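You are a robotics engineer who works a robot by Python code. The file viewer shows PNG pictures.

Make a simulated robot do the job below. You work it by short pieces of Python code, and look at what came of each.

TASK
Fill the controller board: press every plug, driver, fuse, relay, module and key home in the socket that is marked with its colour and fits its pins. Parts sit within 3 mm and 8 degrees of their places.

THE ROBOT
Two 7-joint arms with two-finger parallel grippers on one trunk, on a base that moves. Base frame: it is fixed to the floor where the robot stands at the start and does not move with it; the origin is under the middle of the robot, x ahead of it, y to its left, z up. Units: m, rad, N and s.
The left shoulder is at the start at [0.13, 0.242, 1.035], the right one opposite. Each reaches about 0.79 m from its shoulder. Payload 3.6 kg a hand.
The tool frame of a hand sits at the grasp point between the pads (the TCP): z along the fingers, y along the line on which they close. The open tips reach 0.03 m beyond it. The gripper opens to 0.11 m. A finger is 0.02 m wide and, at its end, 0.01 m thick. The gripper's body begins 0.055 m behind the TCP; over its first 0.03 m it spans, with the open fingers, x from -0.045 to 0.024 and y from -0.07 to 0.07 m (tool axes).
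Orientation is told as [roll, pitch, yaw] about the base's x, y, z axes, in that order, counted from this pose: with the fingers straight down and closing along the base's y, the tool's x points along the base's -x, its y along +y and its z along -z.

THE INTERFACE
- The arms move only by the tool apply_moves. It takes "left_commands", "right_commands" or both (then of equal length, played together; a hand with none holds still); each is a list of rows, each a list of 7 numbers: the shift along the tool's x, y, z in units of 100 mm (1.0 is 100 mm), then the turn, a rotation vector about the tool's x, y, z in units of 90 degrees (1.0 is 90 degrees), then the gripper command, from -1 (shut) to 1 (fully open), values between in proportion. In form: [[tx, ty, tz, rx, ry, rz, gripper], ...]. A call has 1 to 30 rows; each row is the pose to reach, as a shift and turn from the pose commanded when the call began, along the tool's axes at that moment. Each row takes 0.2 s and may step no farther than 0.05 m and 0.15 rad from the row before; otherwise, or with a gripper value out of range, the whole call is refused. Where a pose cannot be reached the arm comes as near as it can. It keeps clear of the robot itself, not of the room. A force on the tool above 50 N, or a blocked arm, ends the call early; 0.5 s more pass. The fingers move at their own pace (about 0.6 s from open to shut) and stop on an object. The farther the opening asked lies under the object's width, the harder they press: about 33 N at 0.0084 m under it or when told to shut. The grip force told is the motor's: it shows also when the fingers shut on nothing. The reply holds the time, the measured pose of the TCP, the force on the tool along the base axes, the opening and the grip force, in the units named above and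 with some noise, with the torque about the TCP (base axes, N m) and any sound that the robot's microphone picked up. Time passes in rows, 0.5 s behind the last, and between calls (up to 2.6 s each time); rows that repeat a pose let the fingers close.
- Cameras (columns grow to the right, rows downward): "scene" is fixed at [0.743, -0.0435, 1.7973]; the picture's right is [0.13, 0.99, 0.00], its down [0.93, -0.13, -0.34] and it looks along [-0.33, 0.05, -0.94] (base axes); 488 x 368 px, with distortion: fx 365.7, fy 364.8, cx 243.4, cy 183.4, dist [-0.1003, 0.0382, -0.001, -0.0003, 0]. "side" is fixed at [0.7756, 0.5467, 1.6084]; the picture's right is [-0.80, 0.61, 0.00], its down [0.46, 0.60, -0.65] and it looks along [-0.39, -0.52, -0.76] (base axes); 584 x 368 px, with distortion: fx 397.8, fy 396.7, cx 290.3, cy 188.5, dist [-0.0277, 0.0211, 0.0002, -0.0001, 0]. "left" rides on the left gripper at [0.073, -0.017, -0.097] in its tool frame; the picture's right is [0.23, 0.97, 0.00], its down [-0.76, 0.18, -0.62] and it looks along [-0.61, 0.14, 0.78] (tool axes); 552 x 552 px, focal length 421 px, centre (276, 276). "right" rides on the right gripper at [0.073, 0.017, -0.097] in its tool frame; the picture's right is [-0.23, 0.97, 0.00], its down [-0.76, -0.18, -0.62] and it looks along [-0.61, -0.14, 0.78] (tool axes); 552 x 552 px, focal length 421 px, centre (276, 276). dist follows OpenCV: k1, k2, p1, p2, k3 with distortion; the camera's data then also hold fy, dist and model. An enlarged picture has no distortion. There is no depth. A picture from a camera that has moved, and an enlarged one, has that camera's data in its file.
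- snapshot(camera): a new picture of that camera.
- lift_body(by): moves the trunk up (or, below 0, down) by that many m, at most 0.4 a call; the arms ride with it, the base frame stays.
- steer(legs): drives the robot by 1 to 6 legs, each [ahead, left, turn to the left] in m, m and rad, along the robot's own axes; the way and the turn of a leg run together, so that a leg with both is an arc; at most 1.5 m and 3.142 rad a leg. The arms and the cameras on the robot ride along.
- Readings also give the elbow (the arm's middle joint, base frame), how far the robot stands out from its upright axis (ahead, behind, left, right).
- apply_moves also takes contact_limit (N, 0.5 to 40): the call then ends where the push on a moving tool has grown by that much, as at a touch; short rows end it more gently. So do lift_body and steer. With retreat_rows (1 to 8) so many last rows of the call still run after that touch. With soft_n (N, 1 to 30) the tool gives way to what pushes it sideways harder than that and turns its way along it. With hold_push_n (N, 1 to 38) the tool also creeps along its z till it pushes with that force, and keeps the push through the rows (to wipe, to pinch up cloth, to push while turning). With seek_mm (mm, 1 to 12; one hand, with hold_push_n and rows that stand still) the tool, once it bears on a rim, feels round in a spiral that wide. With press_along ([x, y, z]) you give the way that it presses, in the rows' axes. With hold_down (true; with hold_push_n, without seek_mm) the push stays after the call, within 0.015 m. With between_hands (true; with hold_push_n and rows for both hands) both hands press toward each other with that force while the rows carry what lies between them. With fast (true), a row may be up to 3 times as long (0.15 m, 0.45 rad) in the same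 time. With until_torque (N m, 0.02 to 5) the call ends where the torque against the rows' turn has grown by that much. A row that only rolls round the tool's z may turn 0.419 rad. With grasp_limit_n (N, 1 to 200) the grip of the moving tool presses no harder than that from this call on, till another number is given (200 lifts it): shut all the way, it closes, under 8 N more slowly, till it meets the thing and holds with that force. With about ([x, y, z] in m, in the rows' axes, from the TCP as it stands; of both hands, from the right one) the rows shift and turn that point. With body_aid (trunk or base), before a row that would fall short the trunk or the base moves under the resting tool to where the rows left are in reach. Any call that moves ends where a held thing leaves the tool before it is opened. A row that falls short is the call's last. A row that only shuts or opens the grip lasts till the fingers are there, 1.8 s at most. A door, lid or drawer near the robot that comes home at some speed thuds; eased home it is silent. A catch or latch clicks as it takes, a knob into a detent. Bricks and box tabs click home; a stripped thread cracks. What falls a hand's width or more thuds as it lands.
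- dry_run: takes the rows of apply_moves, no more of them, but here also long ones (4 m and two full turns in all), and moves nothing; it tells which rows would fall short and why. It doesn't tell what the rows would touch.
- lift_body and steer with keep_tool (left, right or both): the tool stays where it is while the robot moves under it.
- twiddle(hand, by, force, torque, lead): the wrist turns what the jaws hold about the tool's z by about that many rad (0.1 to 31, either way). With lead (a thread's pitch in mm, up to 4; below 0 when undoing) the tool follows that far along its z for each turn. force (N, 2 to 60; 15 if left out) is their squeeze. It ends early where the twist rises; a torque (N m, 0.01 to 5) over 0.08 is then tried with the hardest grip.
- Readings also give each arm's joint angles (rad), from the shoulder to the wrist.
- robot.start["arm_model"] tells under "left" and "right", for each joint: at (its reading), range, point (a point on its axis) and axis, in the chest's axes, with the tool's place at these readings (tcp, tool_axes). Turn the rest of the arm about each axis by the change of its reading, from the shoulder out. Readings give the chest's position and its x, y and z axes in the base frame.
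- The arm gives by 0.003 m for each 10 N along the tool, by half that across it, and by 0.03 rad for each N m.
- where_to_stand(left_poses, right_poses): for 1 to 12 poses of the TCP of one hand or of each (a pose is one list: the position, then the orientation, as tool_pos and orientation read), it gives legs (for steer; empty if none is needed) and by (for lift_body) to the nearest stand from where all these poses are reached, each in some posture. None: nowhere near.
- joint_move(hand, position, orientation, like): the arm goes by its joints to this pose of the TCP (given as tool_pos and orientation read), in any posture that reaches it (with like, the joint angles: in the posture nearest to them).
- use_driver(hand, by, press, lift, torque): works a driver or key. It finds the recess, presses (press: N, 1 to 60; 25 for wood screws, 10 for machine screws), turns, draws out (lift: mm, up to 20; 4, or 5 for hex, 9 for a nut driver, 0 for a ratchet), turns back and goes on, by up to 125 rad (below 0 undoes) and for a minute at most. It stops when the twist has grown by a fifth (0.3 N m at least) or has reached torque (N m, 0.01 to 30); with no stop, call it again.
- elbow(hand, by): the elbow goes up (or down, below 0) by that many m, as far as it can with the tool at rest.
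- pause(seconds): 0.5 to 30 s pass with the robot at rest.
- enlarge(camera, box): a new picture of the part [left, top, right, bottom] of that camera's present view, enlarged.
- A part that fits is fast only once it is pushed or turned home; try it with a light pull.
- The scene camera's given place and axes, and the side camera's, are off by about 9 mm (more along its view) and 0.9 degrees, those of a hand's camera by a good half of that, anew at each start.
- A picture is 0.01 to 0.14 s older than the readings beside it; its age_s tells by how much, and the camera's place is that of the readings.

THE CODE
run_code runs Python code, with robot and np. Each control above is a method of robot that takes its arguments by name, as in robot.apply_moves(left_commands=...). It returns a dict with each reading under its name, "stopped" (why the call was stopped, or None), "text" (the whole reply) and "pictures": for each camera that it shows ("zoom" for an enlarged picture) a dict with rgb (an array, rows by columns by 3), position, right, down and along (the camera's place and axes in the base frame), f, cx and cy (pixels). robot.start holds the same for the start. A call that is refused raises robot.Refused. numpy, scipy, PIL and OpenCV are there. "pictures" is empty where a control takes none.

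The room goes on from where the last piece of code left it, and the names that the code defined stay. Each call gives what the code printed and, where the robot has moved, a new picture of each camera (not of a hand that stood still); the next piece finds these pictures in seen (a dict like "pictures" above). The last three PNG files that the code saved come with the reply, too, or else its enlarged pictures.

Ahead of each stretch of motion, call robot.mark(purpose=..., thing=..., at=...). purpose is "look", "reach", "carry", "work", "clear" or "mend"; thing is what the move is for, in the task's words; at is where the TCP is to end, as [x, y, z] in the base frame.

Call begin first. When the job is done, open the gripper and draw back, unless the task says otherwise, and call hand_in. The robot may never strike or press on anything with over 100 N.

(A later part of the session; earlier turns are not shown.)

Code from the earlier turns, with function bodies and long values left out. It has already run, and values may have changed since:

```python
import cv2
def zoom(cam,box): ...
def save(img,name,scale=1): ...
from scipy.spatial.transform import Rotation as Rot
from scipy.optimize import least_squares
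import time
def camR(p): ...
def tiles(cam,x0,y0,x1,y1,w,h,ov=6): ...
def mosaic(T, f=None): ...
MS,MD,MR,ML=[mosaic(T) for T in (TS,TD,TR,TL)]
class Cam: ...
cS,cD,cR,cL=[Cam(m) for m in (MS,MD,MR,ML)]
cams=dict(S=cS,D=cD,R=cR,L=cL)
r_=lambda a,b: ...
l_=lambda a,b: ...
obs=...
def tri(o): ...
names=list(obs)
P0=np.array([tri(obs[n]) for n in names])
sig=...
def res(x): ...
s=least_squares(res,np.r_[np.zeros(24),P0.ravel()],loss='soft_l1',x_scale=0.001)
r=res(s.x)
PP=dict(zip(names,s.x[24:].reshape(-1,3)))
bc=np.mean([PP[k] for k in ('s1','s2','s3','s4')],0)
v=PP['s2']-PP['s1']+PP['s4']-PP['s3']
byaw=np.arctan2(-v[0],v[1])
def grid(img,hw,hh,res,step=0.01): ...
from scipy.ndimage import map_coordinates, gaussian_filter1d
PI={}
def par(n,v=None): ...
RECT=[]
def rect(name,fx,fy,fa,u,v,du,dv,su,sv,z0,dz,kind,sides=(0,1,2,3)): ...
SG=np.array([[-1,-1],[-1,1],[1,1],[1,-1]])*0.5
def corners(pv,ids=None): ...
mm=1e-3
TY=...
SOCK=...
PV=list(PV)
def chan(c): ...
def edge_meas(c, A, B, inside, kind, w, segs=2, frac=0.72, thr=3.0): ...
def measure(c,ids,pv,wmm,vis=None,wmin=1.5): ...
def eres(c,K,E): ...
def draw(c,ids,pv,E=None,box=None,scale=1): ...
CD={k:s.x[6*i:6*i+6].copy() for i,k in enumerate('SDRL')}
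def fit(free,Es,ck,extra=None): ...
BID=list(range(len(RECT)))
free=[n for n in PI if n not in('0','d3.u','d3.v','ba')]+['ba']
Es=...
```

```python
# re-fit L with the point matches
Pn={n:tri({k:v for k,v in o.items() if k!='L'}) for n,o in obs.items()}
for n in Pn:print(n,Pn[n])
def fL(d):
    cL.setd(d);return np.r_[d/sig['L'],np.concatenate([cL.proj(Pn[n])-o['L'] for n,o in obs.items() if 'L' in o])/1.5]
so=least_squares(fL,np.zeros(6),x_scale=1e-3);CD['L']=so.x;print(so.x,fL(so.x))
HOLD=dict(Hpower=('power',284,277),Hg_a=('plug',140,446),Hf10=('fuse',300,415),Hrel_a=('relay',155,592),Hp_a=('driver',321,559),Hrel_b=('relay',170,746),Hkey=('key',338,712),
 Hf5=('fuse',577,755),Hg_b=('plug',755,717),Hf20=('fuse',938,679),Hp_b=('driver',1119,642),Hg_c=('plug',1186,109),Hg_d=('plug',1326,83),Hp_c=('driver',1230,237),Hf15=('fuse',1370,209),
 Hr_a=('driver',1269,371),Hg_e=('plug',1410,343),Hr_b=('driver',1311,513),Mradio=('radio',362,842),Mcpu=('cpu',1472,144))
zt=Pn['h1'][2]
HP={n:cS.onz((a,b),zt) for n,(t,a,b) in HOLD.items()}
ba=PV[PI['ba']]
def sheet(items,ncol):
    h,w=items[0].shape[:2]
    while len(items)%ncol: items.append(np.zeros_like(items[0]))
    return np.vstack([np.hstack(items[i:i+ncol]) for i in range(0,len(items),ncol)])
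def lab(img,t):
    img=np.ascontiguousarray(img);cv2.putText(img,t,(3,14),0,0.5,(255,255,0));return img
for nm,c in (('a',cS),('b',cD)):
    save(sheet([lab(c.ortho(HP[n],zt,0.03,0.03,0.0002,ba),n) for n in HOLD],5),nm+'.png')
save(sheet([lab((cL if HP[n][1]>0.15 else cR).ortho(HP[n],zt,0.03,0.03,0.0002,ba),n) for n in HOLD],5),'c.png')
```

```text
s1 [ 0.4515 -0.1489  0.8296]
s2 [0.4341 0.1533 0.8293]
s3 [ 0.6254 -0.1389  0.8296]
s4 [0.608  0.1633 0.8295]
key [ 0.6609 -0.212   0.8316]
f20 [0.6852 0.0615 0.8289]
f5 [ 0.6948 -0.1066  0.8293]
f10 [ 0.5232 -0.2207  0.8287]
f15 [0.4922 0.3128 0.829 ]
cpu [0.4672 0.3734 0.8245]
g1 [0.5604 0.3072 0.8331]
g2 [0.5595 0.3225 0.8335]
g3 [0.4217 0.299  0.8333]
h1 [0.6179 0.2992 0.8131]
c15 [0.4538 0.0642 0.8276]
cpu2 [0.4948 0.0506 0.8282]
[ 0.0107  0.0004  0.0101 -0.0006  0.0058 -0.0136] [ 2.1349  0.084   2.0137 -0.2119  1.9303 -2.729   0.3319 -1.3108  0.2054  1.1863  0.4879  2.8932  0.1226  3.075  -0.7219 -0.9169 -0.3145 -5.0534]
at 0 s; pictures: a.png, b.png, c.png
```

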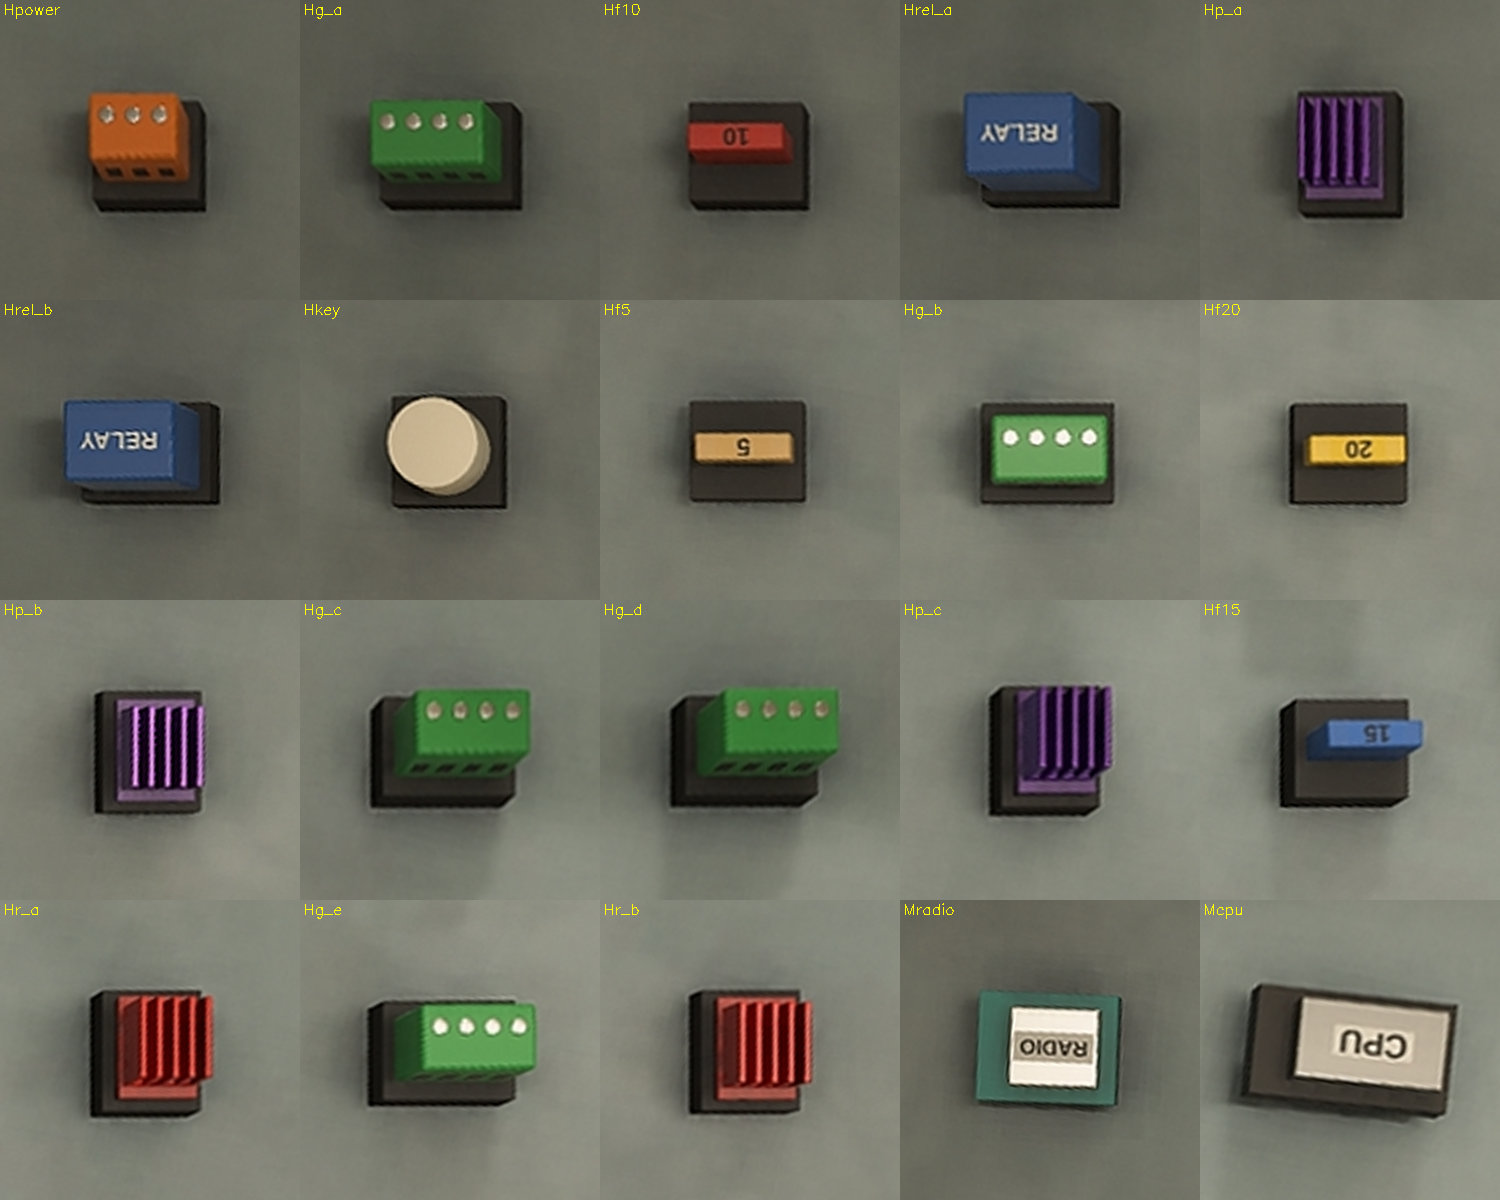

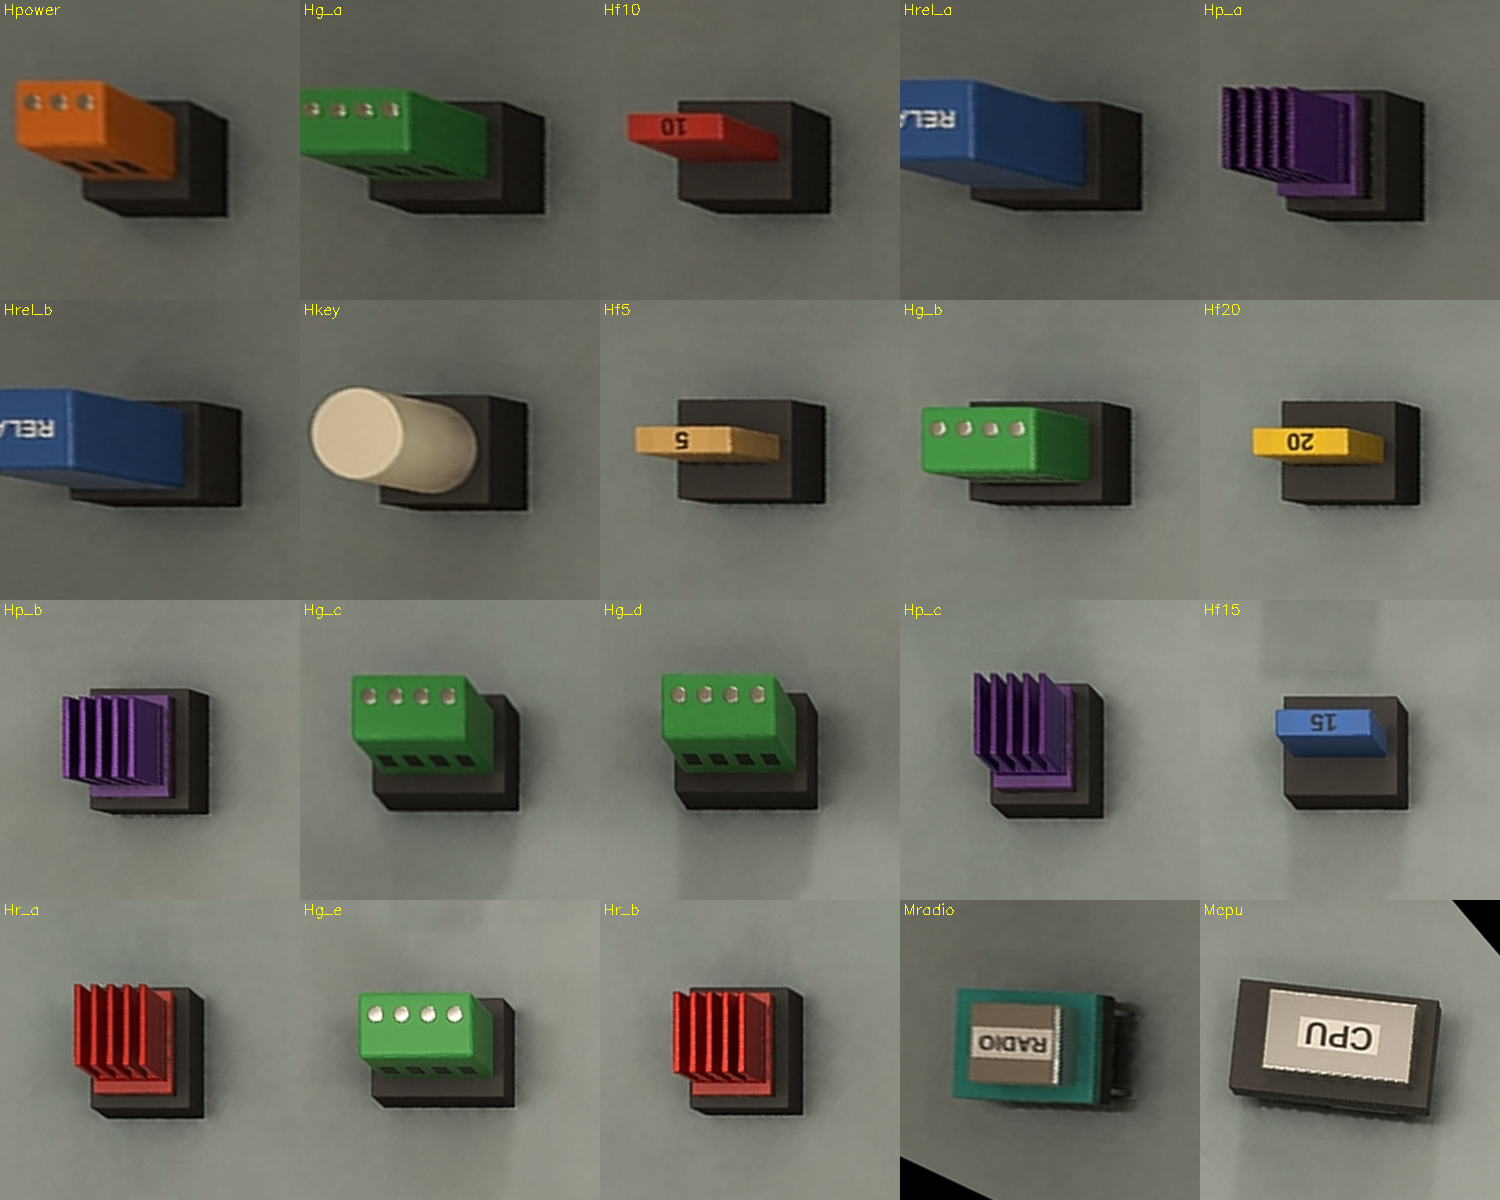

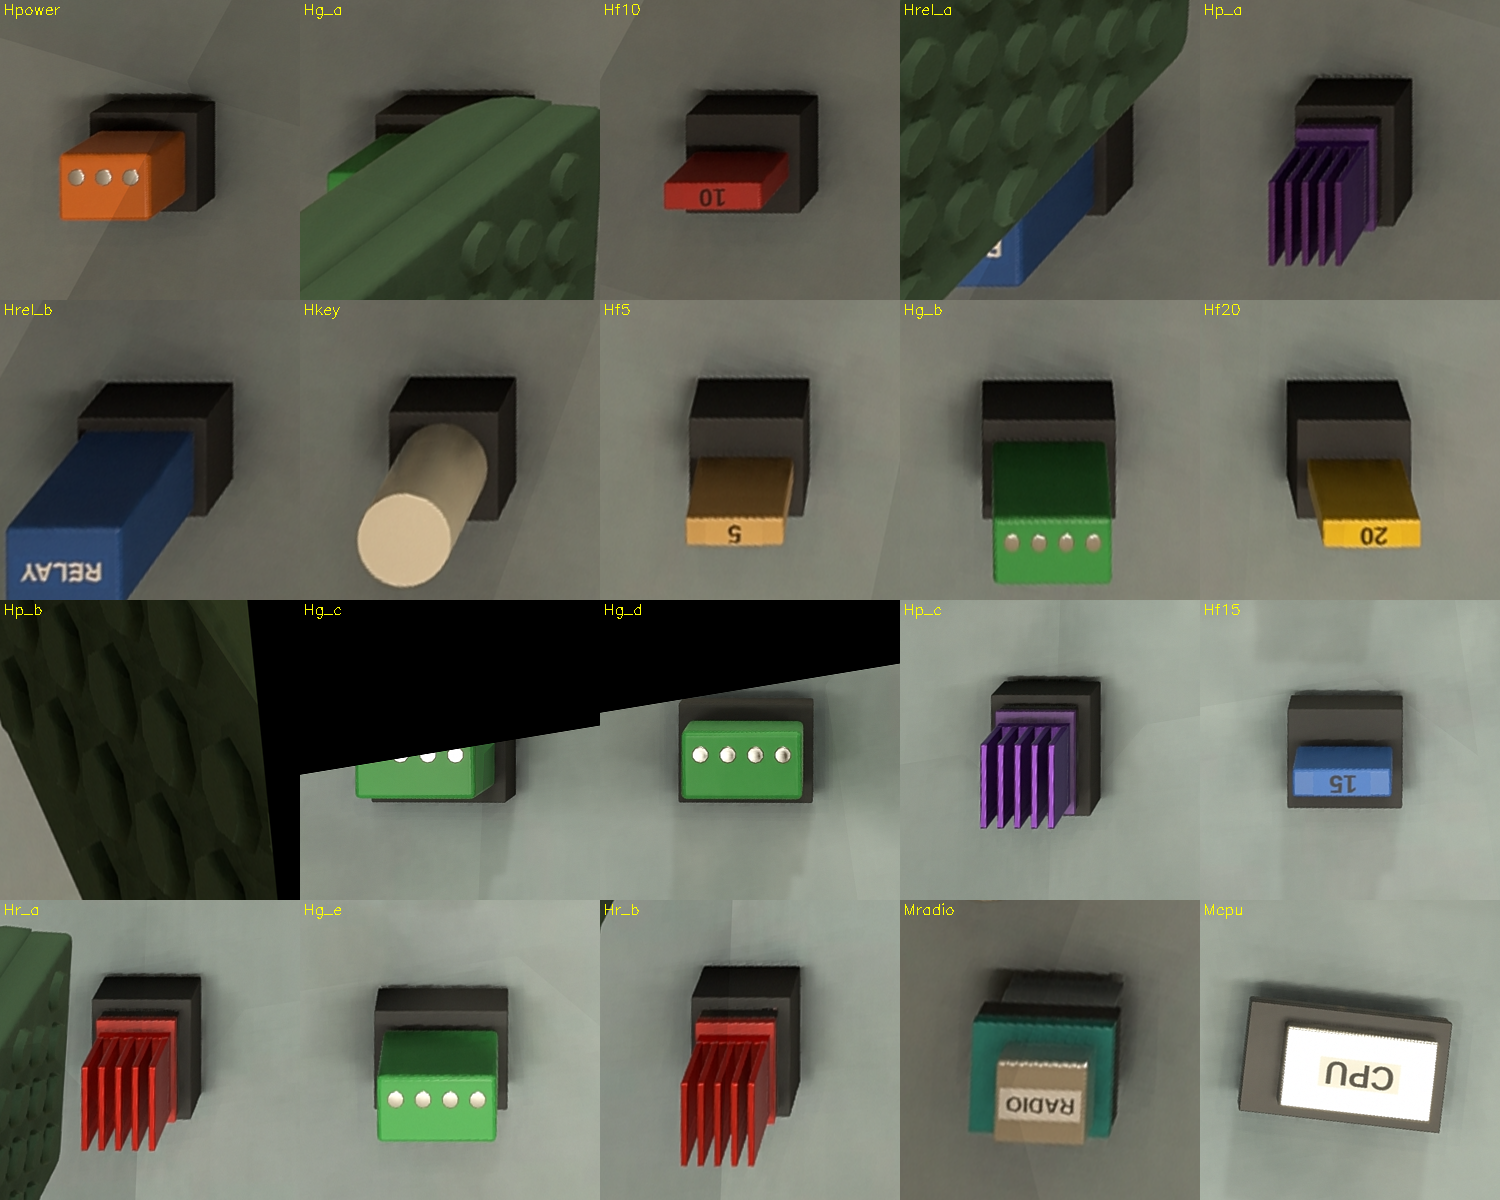

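```python
PT=dict(power=dict(h=(19.5,21.3),t=(13,17.5),z=16.5),plug=dict(h=(19.5,26.3),t=(13,22.3),z=16.5),fuse=dict(h=(19.5,22.8),t=(5.5,19),z=12.3),
 relay=dict(h=(19.5,25.6),t=(15.7,21.5),z=25),key=dict(h=(22,22),t=(18,18),z=15),driver=dict(h=(24,19),t=(16,13.3),z=16),
 radio=dict(t=(22,28),z=4.5),cpu=dict(t=(22,40),z=4.5))
par('hz',0.8165)
for t,d in PT.items():
    if 'h' in d: par(t+'.hu',d['h'][0]*mm);par(t+'.hv',d['h'][1]*mm)
    par(t+'.bu',d['t'][0]*mm);par(t+'.bv',d['t'][1]*mm);par(t+'.bh',d['z']*mm)
par('driver.cu',.0203);par('driver.cv',.0153);par('driver.ch',.0042)
for t,sv,dv in (('radio',17.5,1.5),('cpu',29,2)):
    par(t+'.cu',.0155);par(t+'.cv',sv*mm);par(t+'.ch',.0075);par(t+'.cdv',dv*mm)
# part-top centres as read in the scene sheet (px in the 300 px cell)
TOP=dict(Hpower=(133,126),Hg_a=(127,134),Hf10=(136,137),Hrel_a=(119,133),Hp_a=(132,138),Hrel_b=(119,140),Hkey=(133,143),Hf5=(143,147),Hg_b=(150,148),Hf20=(157,149),Hp_b=(169,146),Hg_c=(173,121),Hg_d=(181,120),Hp_c=(175,128),Hf15=(175,133),Hr_a=(178,137),Hg_e=(179,136),Hr_b=(177,143),Mradio=(149,148),Mcpu=(154,147))
RID={}
def R2(a):return np.array([[np.cos(a),-np.sin(a)],[np.sin(a),np.cos(a)]])
for n,(t,_,_) in HOLD.items():
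    px,py=TOP[n];w=np.r_[HP[n][:2]+R2(ba)@np.array([py-150,px-150])*0.0002,zt]
    p=cS.onz(cS.proj(w),0.8165+PT[t]['z']*mm)
    par(n+'.x',p[0]);par(n+'.y',p[1]);par(n+'.a',ba+(-0.115 if n=='Mcpu' else -0.02 if n=='Mradio' else 0));RID[n]=[]
    def add(*a,**k): rect(*a,**k);RID[n].append(len(RECT)-1)
    if n[0]=='H':
        par(n+'.hx',p[0]);par(n+'.hy',p[1])
        add(n+':holder',n+'.hx',n+'.hy','ba','0','0','0','0',t+'.hu',t+'.hv','hz','0','any')
    if t!='key': add(n+':top',n+'.x',n+'.y',n+'.a','0','0','0','0',t+'.bu',t+'.bv','hz',t+'.bh','any',sides=(1,3) if t=='driver' else (0,1,2,3))
    if t=='driver': add(n+':pcb',n+'.x',n+'.y',n+'.a','0','0','0','0',t+'.cu',t+'.cv','hz',t+'.ch','any')
    if n[0]=='M': add(n+':can',n+'.x',n+'.y',n+'.a','0','0','0',t+'.cdv',t+'.cu',t+'.cv','hz',t+'.ch','any')
def crops(c,ns,pv=None,E=None,half=0.026,size=300):
    out=[]
    for n in ns:
        p=np.array([PV[PI[n+'.x']],PV[PI[n+'.y']],PV[PI['hz']]+0.008]);uv=c.proj(p);h=int(half*c.f/((p-c.C)@c.R[:,2]))
        b=[int(uv[0])-h,int(uv[1])-h,int(uv[0])+h,int(uv[1])+h]
        if b[0]<0 or b[1]<0 or b[2]>c.rgb.shape[1] or b[3]>c.rgb.shape[0]: continue
        out.append(lab(cv2.resize(draw(c,RID[n],PV if pv is None else pv,E,b,size/(2*h)),(size,size)),n))
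    return out
save(sheet(crops(cS,HOLD),5),'a.png');save(sheet(crops(cD,HOLD),5),'b.png');save(sheet(crops(cR,HOLD)+crops(cL,HOLD),5),'c.png')
```

```text
at 0 s; pictures: a.png, b.png, c.png
```

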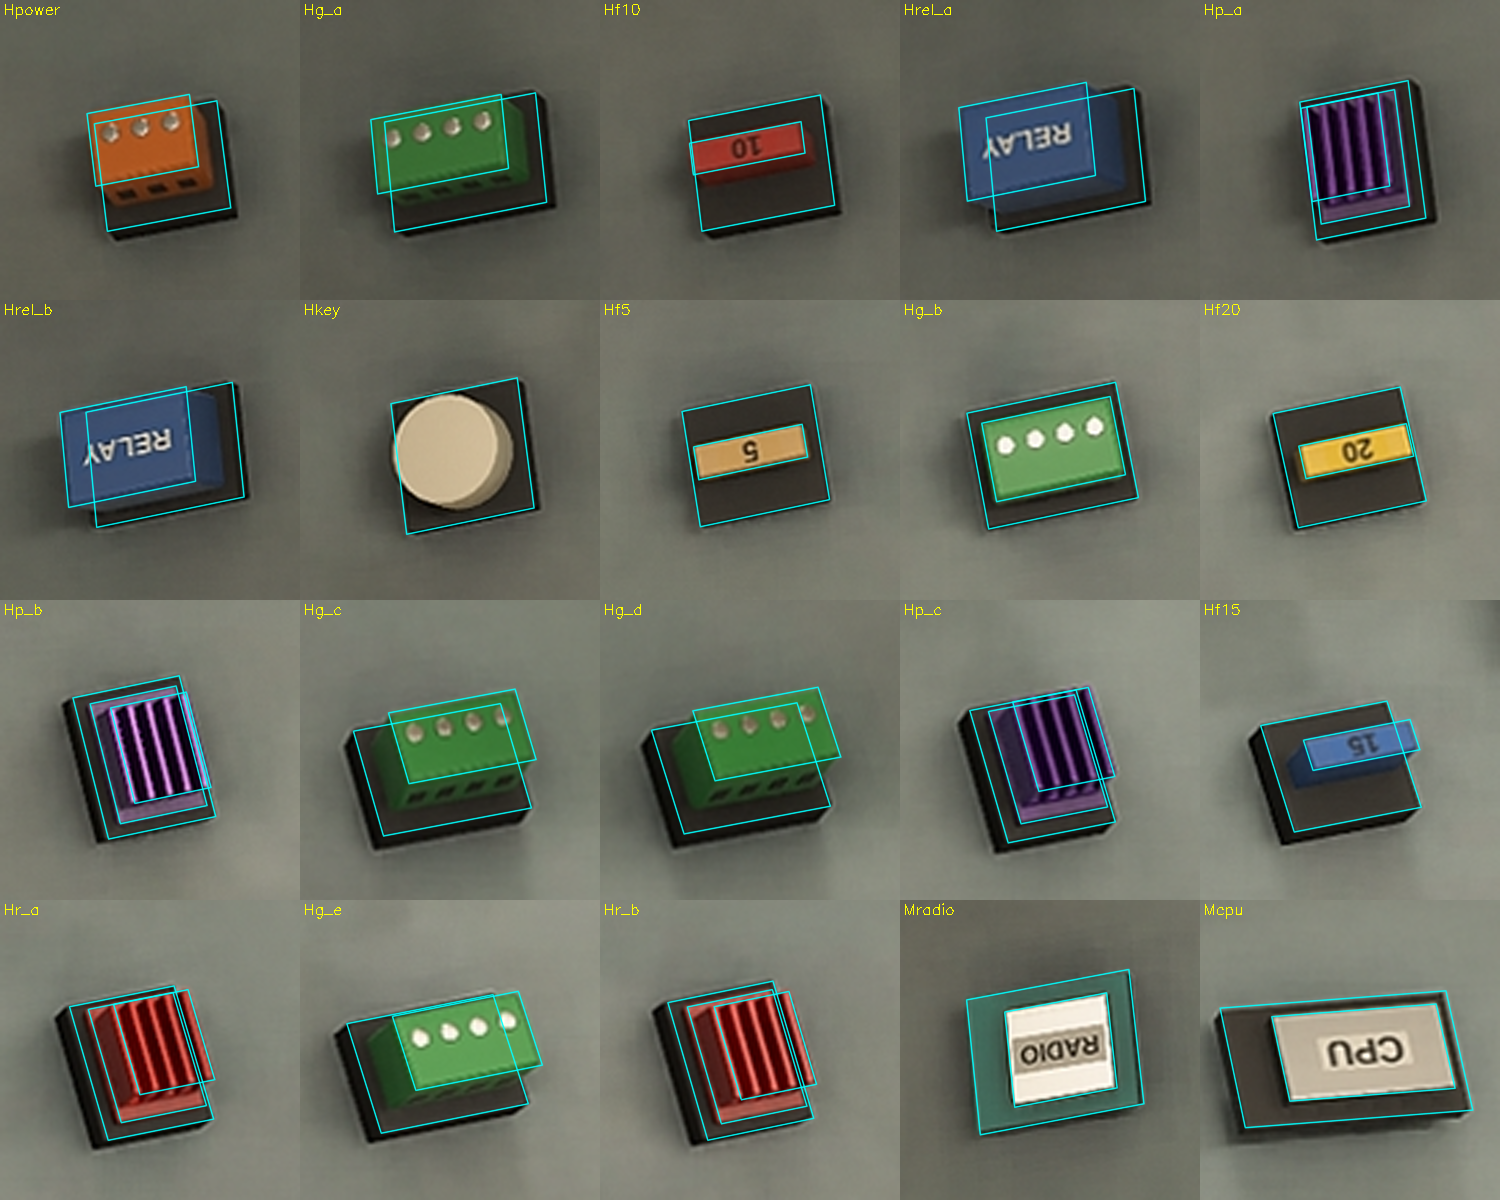

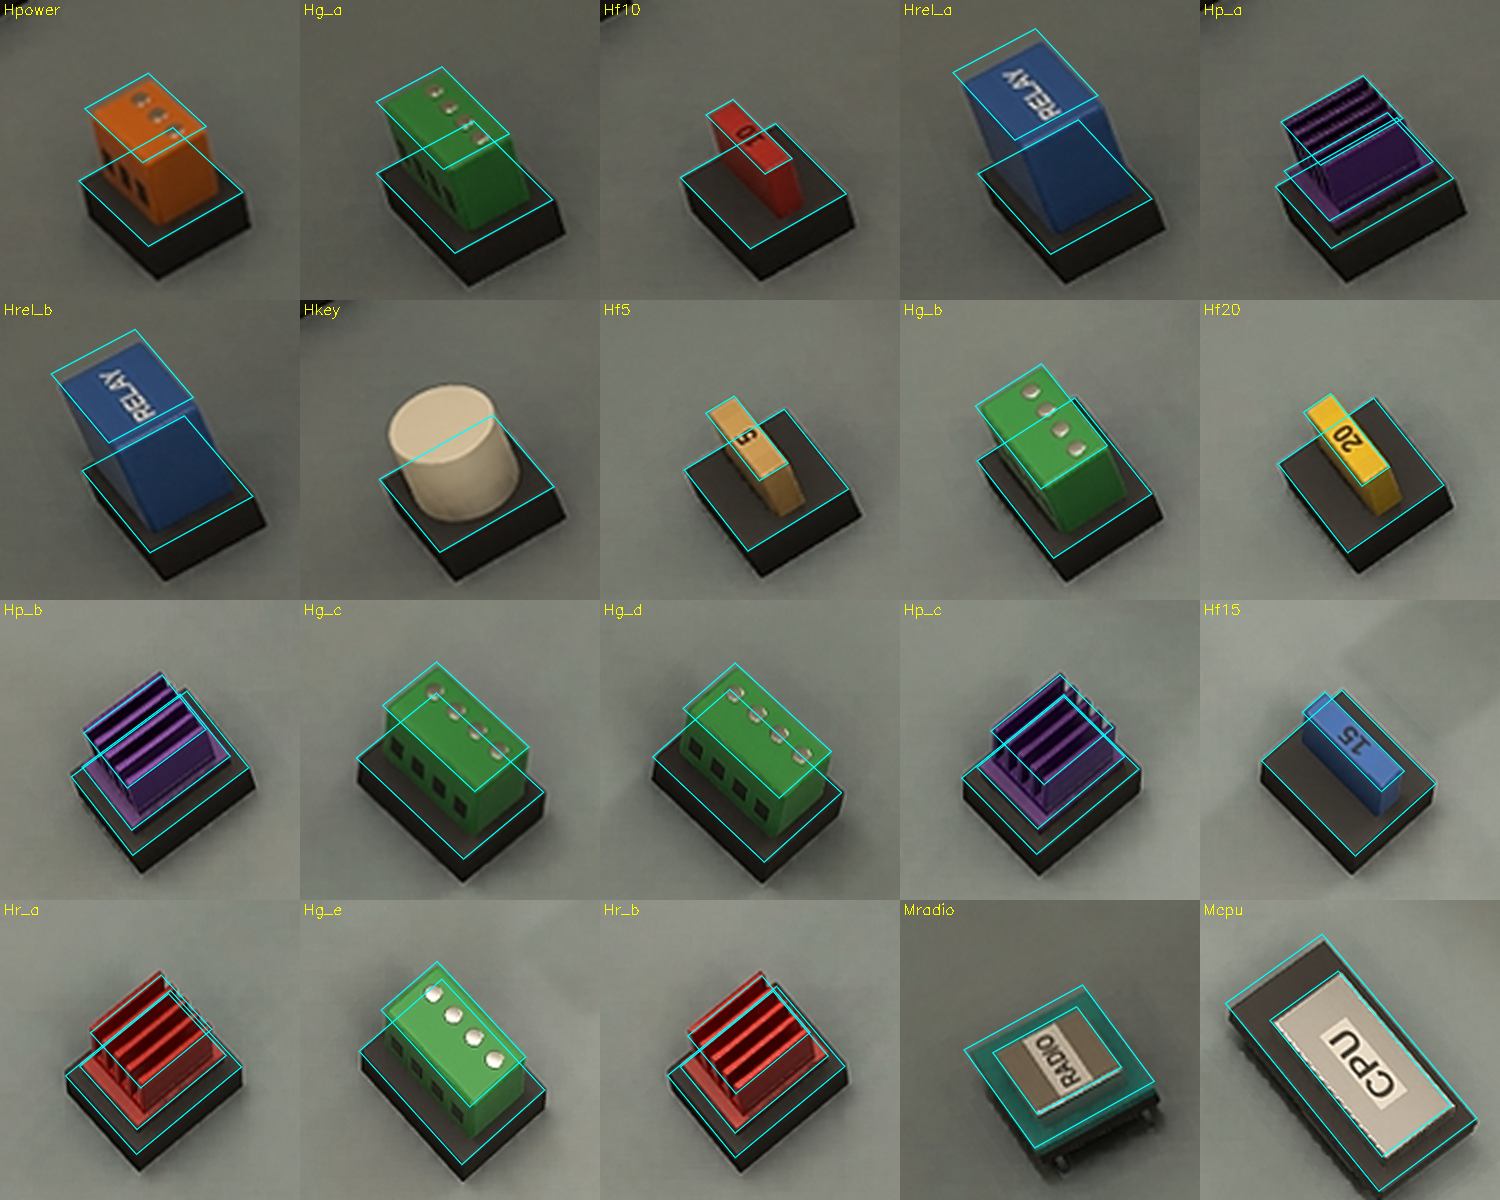

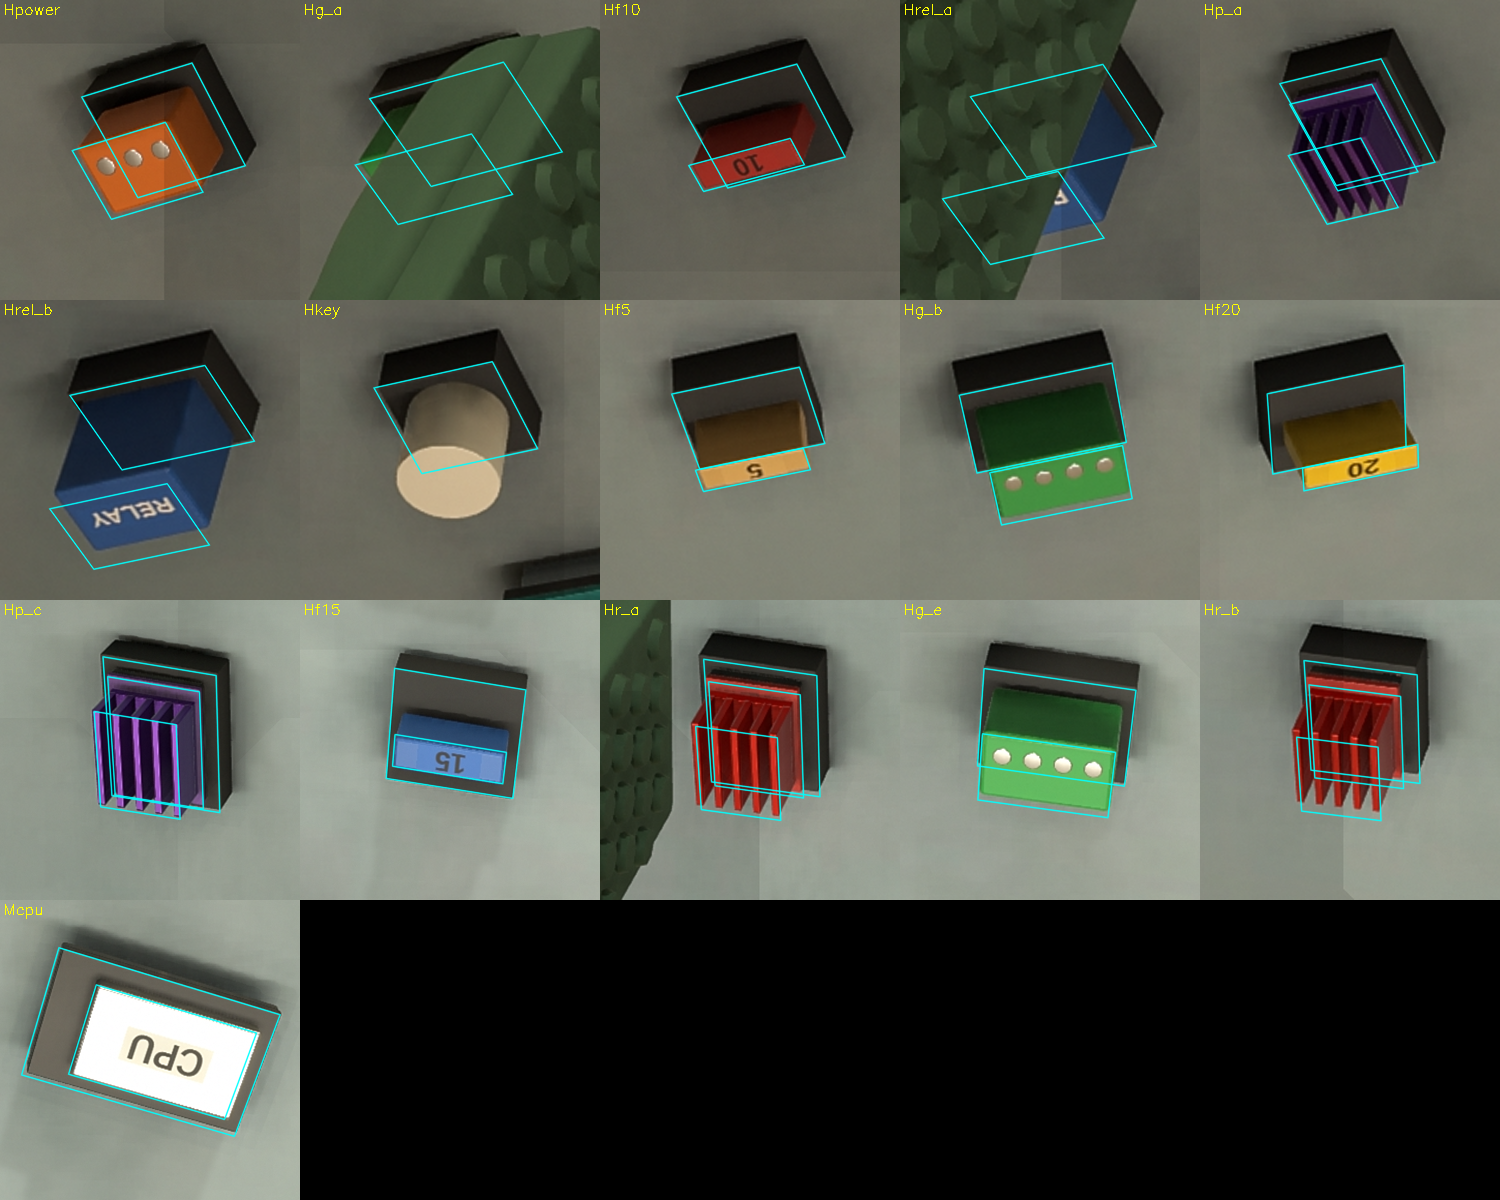

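```python
PV[PI['relay.bh']]=0.022;PV[PI['plug.bh']]=0.016;PV[PI['power.bh']]=0.016;par('hh',-0.0065)
for n in ('Hrel_a','Hrel_b'):
    p=cS.onz(cS.proj([PV[PI[n+'.x']],PV[PI[n+'.y']],0.8165+0.025]),0.8165+0.022)
    for k,j in (('.x',0),('.y',1),('.hx',0),('.hy',1)):PV[PI[n+k]]=p[j]
for n,(t,_,_) in HOLD.items():
    if n[0]=='H':
        rect(n+':foot',n+'.hx',n+'.hy','ba','0','0','0','0',t+'.hu',t+'.hv','hz','hh','dark');RID[n].append(len(RECT)-1)
RN={r['name']:i for i,r in enumerate(RECT)}
g=lambda n:PV[PI[n]]
def box_of(k,h,grow=0.):
    ce=k.mean(0);eu=k[3]-k[0];ev=k[1]-k[0];su,sv=np.linalg.norm(eu),np.linalg.norm(ev)
    return (ce-[0,0,h/2],np.array([eu/su,ev/sv,[0,0,1]]).T,np.array([su/2,sv/2,h/2])+grow)
WHERE={n:'home' for n in HOLD}   # home / hand / socket name
def world_boxes():
    K=corners(PV);B=[]
    for n in SOCK: B.append(box_of(K[RN[n+':top']],g('sh'),-0.0003))
    for n,(t,_,_) in HOLD.items():
        if n[0]=='H': B.append(box_of(K[RN[n+':holder']],-g('hh'),-0.0003))
        if WHERE[n]=='hand': continue
        if WHERE[n]=='home': ce=np.array([g(n+'.x'),g(n+'.y'),g('hz')]);a=g(n+'.a')
        else: ce=sock(WHERE[n]);a=g('ba')
        Rz=Rot.from_euler('z',a).as_matrix();h=g(t+'.bh')
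        B.append((ce+[0,0,h/2],Rz,np.array([g(t+'.bu')/2,g(t+'.bv')/2,h/2])-0.0003))
        if t in('driver','cpu','radio'):
            h=g(t+'.ch');B.append((ce+[0,0,h/2]+Rz@[0,g(t+'.cdv') if t!='driver' else 0,0],Rz,np.array([g(t+'.cu')/2,g(t+'.cv')/2,h/2])-0.0003))
    return B
def sock(n): return np.r_[np.array([g('bx'),g('by')])+R2(g('ba'))@[g(n+'.u'),g(n+'.v')],g('bz')+g('sh')]
R_DOWN=np.diag([-1.,1,-1])
def toolR(o): return Rot.from_euler('xyz',o).as_matrix()@R_DOWN
def hand_boxes(p,R,op,m=0.004):
    B=[]
    for s_ in (-1,1):
        B.append((p+R@[0,s_*(op/2+0.007),-0.012],R,np.array([0.0105,0.007,0.043])+m))
        B.append((p+R@[0,s_*(op/2+0.013),-0.03],R,np.array([0.012,0.013,0.028])+m))
    B.append((p+R@[-0.0105,0,-0.09],R,np.array([0.0345,0.07,0.035])+m))
    return B
def hidden(C,P,B):
    ce=np.array([b[0] for b in B]);R=np.array([b[1] for b in B]);h=np.array([b[2] for b in B])
    o=np.einsum('bij,bi->bj',R,C-ce);d=np.einsum('bij,ni->nbj',R,P-C);d[d==0]=1e-12
    t1=(-h-o)/d;t2=(h-o)/d;lo=np.minimum(t1,t2).max(-1);hi=np.maximum(t1,t2).min(-1)
    return ((lo<hi)&(lo<1)&(hi>0)).any(1)
def edge_meas(c,A,B,inside,kind,w,BX=None,segs=2,frac=0.76,thr=2.0):
    if min((A-c.C)@c.R[:,2],(B-c.C)@c.R[:,2])<0.02: return []
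    a,b,ci=c.proj(A),c.proj(B),c.proj(inside);L=np.linalg.norm(b-a)
    H,W=c.rgb.shape[:2]
    if L<5 or max(a[0],b[0])<0 or min(a[0],b[0])>W or max(a[1],b[1])<0 or min(a[1],b[1])>H: return []
    t=(b-a)/L;n=np.array([-t[1],t[0]])
    if n@(ci-a)>0:n=-n
    if L<16: segs=1
    if L>120: segs=4
    out=[];gi=chan(c);sm=max(2.5,c.f/((A-c.C)@c.R[:,2])*0.00005*4)
    off=np.arange(-w-sm*.8-1,w+sm*.8+1.01,0.25)
    for k in range(segs):
        s0=0.5-frac/2+frac*k/segs;s1=s0+frac/segs
        if BX is not None and hidden(c.C,A+np.linspace(s0-.04,s1+.04,3)[:,None]*(B-A),BX).any(): continue
        ts=np.linspace(s0,s1,int(np.clip(L*(s1-s0),3,60)))
        pts=a+ts[:,None,None]*(b-a)+off[None,:,None]*n
        if pts[...,0].min()<3 or pts[...,1].min()<3 or pts[...,0].max()>W-4 or pts[...,1].max()>H-4: continue
        pr=cv2.remap(gi,pts[...,0].astype(np.float32),pts[...,1].astype(np.float32),cv2.INTER_LINEAR)
        if (pr.sum(-1)==0).mean()>0.3: continue
        pr=pr.mean(0);d=gaussian_filter1d(pr,sm,axis=0,order=1)*4*sm/2.5
        if kind=='bright': m=np.maximum(-d.mean(1),0)
        elif kind=='dark': m=np.maximum(d.mean(1),0)
        else: m=np.linalg.norm(d,axis=1)/1.732
        pk=np.nonzero((m[1:-1]>=m[:-2])&(m[1:-1]>m[2:])&(abs(off[1:-1])<=w)&(m[1:-1]>thr))[0]+1
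        if not len(pk): continue
        i=max(pk,key=lambda i:np.sqrt(m[i])*np.exp(-0.5*(off[i]/(0.7*w))**2))
        dd=0.5*(m[i-1]-m[i+1])/(m[i-1]-2*m[i]+m[i+1]-1e-9)
        out.append((a+(s0+s1)/2*(b-a)+(off[i]+0.25*dd)*n,m[i]))
    return out
def measure(c,ids,pv,wmm,BX=None,wmin=1.5):
    K=corners(pv,ids);out=[]
    for i,k in zip(ids,K):
        ce=k.mean(0);dist=(ce-c.C)@c.R[:,2]
        if dist<0.02: continue
        w=max(wmm*mm*c.f/dist,wmin)
        for sd in RECT[i]['sides']:
            for q,m in edge_meas(c,k[sd],k[(sd+1)%4],ce,RECT[i]['kind'],w,BX): out.append((i,sd,q[0],q[1],m))
    return np.array(out).reshape(-1,5)
st=robot.start
HB={k:hand_boxes(np.array(st[h+'_tool_pos']),toolR(st[h+'_orientation']),0.11,0.008) for k,h in (('R','right'),('L','left'))}
ALL=list(range(len(RECT)))
for n in ('pdu','pdv','key.s0du','key.s0dv','plug.s0dv','plug.s1dv','power.s0dv','power.s1dv','radio.s0dv','cpu.s0dv','fuse.s0du','fuse.s1du','relay.s0du','relay.s1du','driver.s1du'): PV[PI[n]]=0
fixed=['0','d3.u','d3.v','pdu','pdv','key.s0du','key.s0dv','plug.s0dv','plug.s1dv','power.s0dv','power.s1dv','radio.s0dv','cpu.s0dv','fuse.s0du','fuse.s1du','relay.s0du','relay.s1du','driver.s1du']
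free=[n for n in PI if n not in fixed]
t0=time.time()
for w in (1.3,0.8,0.5):
    WB=world_boxes()
    Es={k:measure(cams[k],ALL,PV,w,WB+HB.get(k,[])) for k in 'SDRL'}
    fit(free,Es,'SDRL');print(time.time()-t0)
print(CD);print({n:round(float(PV[i])*1000,2) for n,i in PI.items()})
save(sheet(crops(cS,HOLD),5),'a.png');save(sheet(crops(cD,HOLD),5),'b.png');save(sheet(crops(cR,HOLD,E=Es['R'])+crops(cL,HOLD,E=Es['L']),5),'c.png')
```

```text
{'S': (813, 0.146), 'D': (767, 0.142), 'R': (338, 0.213), 'L': (129, 0.123)}
17.99139404296875
{'S': (818, 0.142), 'D': (781, 0.13), 'R': (382, 0.219), 'L': (138, 0.099)}
32.98325824737549
{'S': (817, 0.144), 'D': (773, 0.127), 'R': (384, 0.208), 'L': (133, 0.097)}
45.657771587371826
{'S': array([ 0.0199,  0.0095,  0.0032,  0.0006,  0.0095, -0.0028]), 'D': array([ 0.0015, -0.009 ,  0.0163,  0.0043, -0.0019,  0.0025]), 'R': array([-0.0039, -0.0001,  0.0027,  0.0004, -0.0012,  0.0041]), 'L': array([-0.0051,  0.0017,  0.008 , -0.0008, -0.0001, -0.013 ])}
{'0': 0.0, 'bx': 530.14, 'by': 7.0, 'ba': 56.36, 'bz': 826.1, 'sh': 7.58, 'relay.pu': 28.92, 'relay.pv': 34.85, 'relay.tu': 18.55, 'relay.tv': 25.11, 'relay.s0du': 0.0, 'relay.s0dv': -5.16, 'relay.s0su': 1.76, 'relay.s0sv': 6.8, 'relay.s1du': 0.0, 'relay.s1dv': 5.68, 'relay.s1su': 8.7, 'relay.s1sv': 1.97, 'key.pu': 30.72, 'key.pv': 30.79, 'key.tu': 20.48, 'key.tv': 20.87, 'key.s0du': 0.0, 'key.s0dv': 0.0, 'key.s0su': 6.26, 'key.s0sv': 6.85, 'radio.pu': 34.77, 'radio.pv': 40.72, 'radio.tu': 24.53, 'radio.tv': 30.49, 'radio.s0du': -8.02, 'radio.s0dv': 0.0, 'radio.s0su': 2.02, 'radio.s0sv': 23.82, 'radio.s1du': 7.81, 'radio.s1dv': 4.9, 'radio.s1su': 2.01, 'radio.s1sv': 13.9, 'cpu.pu': 34.81, 'cpu.pv': 52.52, 'cpu.tu': 24.65, 'cpu.tv': 41.85, 'cpu.s0du': -8.04, 'cpu.s0dv': 0.0, 'cpu.s0su':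 1.92, 'cpu.s0sv': 23.87, 'cpu.s1du': 7.73, 'cpu.s1dv': 4.72, 'cpu.s1su': 1.85, 'cpu.s1sv': 13.87, 'fuse.pu': 22.94, 'fuse.pv': 32.68, 'fuse.tu': 12.57, 'fuse.tv': 21.58, 'fuse.s0du': 0.0, 'fuse.s0dv': -4.6, 'fuse.s0su': 1.79, 'fuse.s0sv': 5.82, 'fuse.s1du': 0.0, 'fuse.s1dv': 4.68, 'fuse.s1su': 1.78, 'fuse.s1sv': 5.9, 'driver.pu': 33.38, 'driver.pv': 28.4, 'driver.tu': 22.91, 'driver.tv': 18.15, 'driver.s0du': 4.0, 'driver.s0dv': -5.84, 'driver.s0su': 10.74, 'driver.s0sv': 2.15, 'driver.s1du': 0.0, 'driver.s1dv': 5.63, 'driver.s1su': 18.62, 'driver.s1sv': 2.17, 'plug.pu': 25.85, 'plug.pv': 35.73, 'plug.tu': 15.68, 'plug.tv': 25.28, 'plug.s0du': -2.56, 'plug.s0dv': 0.0, 'plug.s0su': 3.24, 'plug.s0sv': 19.54, 'plug.s1du': 3.78, 'plug.s1dv': 0.0, 'plug.s1su': 2.75, 'plug.s1sv': 6.88, 'power.pu': 25.87, 'power.pv': 30.73, 'power.tu': 15.57, 'power.tv': 20.11, 'power.s0du': -2.77, 'power.s0dv': 0.0, 'power.s0su': 2.91, 'power.s0sv': 14.43, 'power.s1du': 3.76, 'power.s1dv': 0.0, 'power.s1su': 2.69, 'power.s1sv': 6.96, 'pdu': 0.0, 'pdv': 0.0, 'relay1.u': -49.35, 'relay1.v': -126.13, 'key.u': -49.33, 'key.v': -77.82, 'radio.u': -49.38, 'radio.v': -29.43, 'cpu.u': -49.4, 'cpu.v': 19.96, 'f15.u': -61.41, 'f15.v': 77.35, 'f10.u': -61.33, 'f10.v': 124.83, 'f5.u': -25.69, 'f5.v': 77.39, 'f20.u': -25.73, 'f20.v': 124.81, 'relay2.u': 19.74, 'relay2.v': -126.09, 'd1.u': 19.72, 'd1.v': -70.78, 'd2.u': 19.7, 'd2.v': -21.4, 'd3.u': 19.75, 'd3.v': 28.0, 'd4.u': 19.75, 'd4.v': 77.42, 'd5.u': 19.74, 'd5.v': 126.92, 'power.u': 71.01, 'power.v': -126.13, 'g1.u': 70.97, 'g1.v': -70.74, 'g2.u': 70.98, 'g2.v': -21.36, 'g3.u': 71.0, 'g3.v': 28.03, 'g4.u': 70.98, 'g4.v': 77.42, 'g5.u': 70.97, 'g5.v': 126.93, 'hz': 814.78, 'power.hu': 19.49, 'power.hv': 21.63, 'power.bu': 12.51, 'power.bv': 16.83, 'power.bh':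 15.72, 'plug.hu': 19.73, 'plug.hv': 26.51, 'plug.bu': 13.1, 'plug.bv': 22.18, 'plug.bh': 15.94, 'fuse.hu': 19.66, 'fuse.hv': 22.74, 'fuse.bu': 5.1, 'fuse.bv': 18.56, 'fuse.bh': 12.38, 'relay.hu': 19.58, 'relay.hv': 25.83, 'relay.bu': 15.05, 'relay.bv': 21.24, 'relay.bh': 21.32, 'key.hu': 21.62, 'key.hv': 22.1, 'key.bu': 18.0, 'key.bv': 18.0, 'key.bh': 15.0, 'driver.hu': 24.03, 'driver.hv': 19.74, 'driver.bu': 16.0, 'driver.bv': 12.62, 'driver.bh': 15.86, 'radio.bu': 21.54, 'radio.bv': 28.11, 'radio.bh': 3.24, 'cpu.bu': 21.59, 'cpu.bv': 39.93, 'cpu.bh': 3.02, 'driver.cu': 20.13, 'driver.cv': 14.74, 'driver.ch': 4.06, 'radio.cu': 15.57, 'radio.cv': 17.2, 'radio.ch': 6.69, 'radio.cdv': 1.47, 'cpu.cu': 15.34, 'cpu.cv': 28.91, 'cpu.ch': 6.76, 'cpu.cdv': 2.26, 'Hpower.x': 454.08, 'Hpower.y': -223.75, 'Hpower.a': 60.73, 'Hpower.hx': 454.05, 'Hpower.hy': -223.96, 'Hg_a.x': 528.03, 'Hg_a.y': -296.03, 'Hg_a.a': 54.33, 'Hg_a.hx': 527.58, 'Hg_a.hy': -296.5, 'Hf10.x': 523.29, 'Hf10.y': -220.49, 'Hf10.a': 64.78, 'Hf10.hx': 523.29, 'Hf10.hy': -220.56, 'Hrel_a.x': 596.46, 'Hrel_a.y': -292.4, 'Hrel_a.a': 76.57, 'Hrel_a.hx': 596.8, 'Hrel_a.hy': -292.2, 'Hp_a.x': 592.35, 'Hp_a.y': -215.56, 'Hp_a.a': 57.66, 'Hp_a.hx': 592.32, 'Hp_a.hy': -214.91, 'Hrel_b.x': 665.57, 'Hrel_b.y': -288.49, 'Hrel_b.a': 68.51, 'Hrel_b.hx': 665.87, 'Hrel_b.hy': -288.27, 'Hkey.x': 661.47, 'Hkey.y': -212.55, 'Hkey.a': 58.05, 'Hkey.hx': 661.53, 'Hkey.hy': -212.36, 'Hf5.x': 695.12, 'Hf5.y': -106.67, 'Hf5.a': 60.1, 'Hf5.hx': 695.21, 'Hf5.hy': -106.7, 'Hg_b.x': 690.86, 'Hg_b.y': -24.48, 'Hg_b.a': 57.8, 'Hg_b.hx': 690.55, 'Hg_b.hy': -24.69, 'Hf20.x': 685.65, 'Hf20.y': 61.2, 'Hf20.a': 59.53, 'Hf20.hx': 685.68, 'Hf20.hy': 61.16, 'Hp_b.x': 680.75, 'Hp_b.y': 147.29, 'Hp_b.a': 57.86, 'Hp_b.hx': 680.81, 'Hp_b.hy': 146.79, 'Hg_c.x':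 428.45, 'Hg_c.y': 233.02, 'Hg_c.a': 56.99, 'Hg_c.hx': 428.01, 'Hg_c.hy': 232.95, 'Hg_d.x': 424.27, 'Hg_d.y': 307.1, 'Hg_d.a': 62.24, 'Hg_d.hx': 423.82, 'Hg_d.hy': 307.06, 'Hp_c.x': 497.04, 'Hp_c.y': 239.92, 'Hp_c.a': 53.17, 'Hp_c.hx': 497.0, 'Hp_c.hy': 240.42, 'Hf15.x': 492.86, 'Hf15.y': 312.86, 'Hf15.a': 62.71, 'Hf15.hx': 492.88, 'Hf15.hy': 312.85, 'Hr_a.x': 566.19, 'Hr_a.y': 244.86, 'Hr_a.a': 56.78, 'Hr_a.hx': 566.23, 'Hr_a.hy': 244.34, 'Hg_e.x': 561.65, 'Hg_e.y': 314.89, 'Hg_e.a': 64.26, 'Hg_e.hx': 562.17, 'Hg_e.hy': 314.88, 'Hr_b.x': 635.31, 'Hr_b.y': 248.76, 'Hr_b.a': 55.88, 'Hr_b.hx': 635.38, 'Hr_b.hy': 248.25, 'Mradio.x': 718.05, 'Mradio.y': -204.4, 'Mradio.a': 16.13, 'Mcpu.x': 467.42, 'Mcpu.y': 371.04, 'Mcpu.a': -49.54, 'hh': -8.42}
at 0 s; pictures: a.png, b.png, c.png
```

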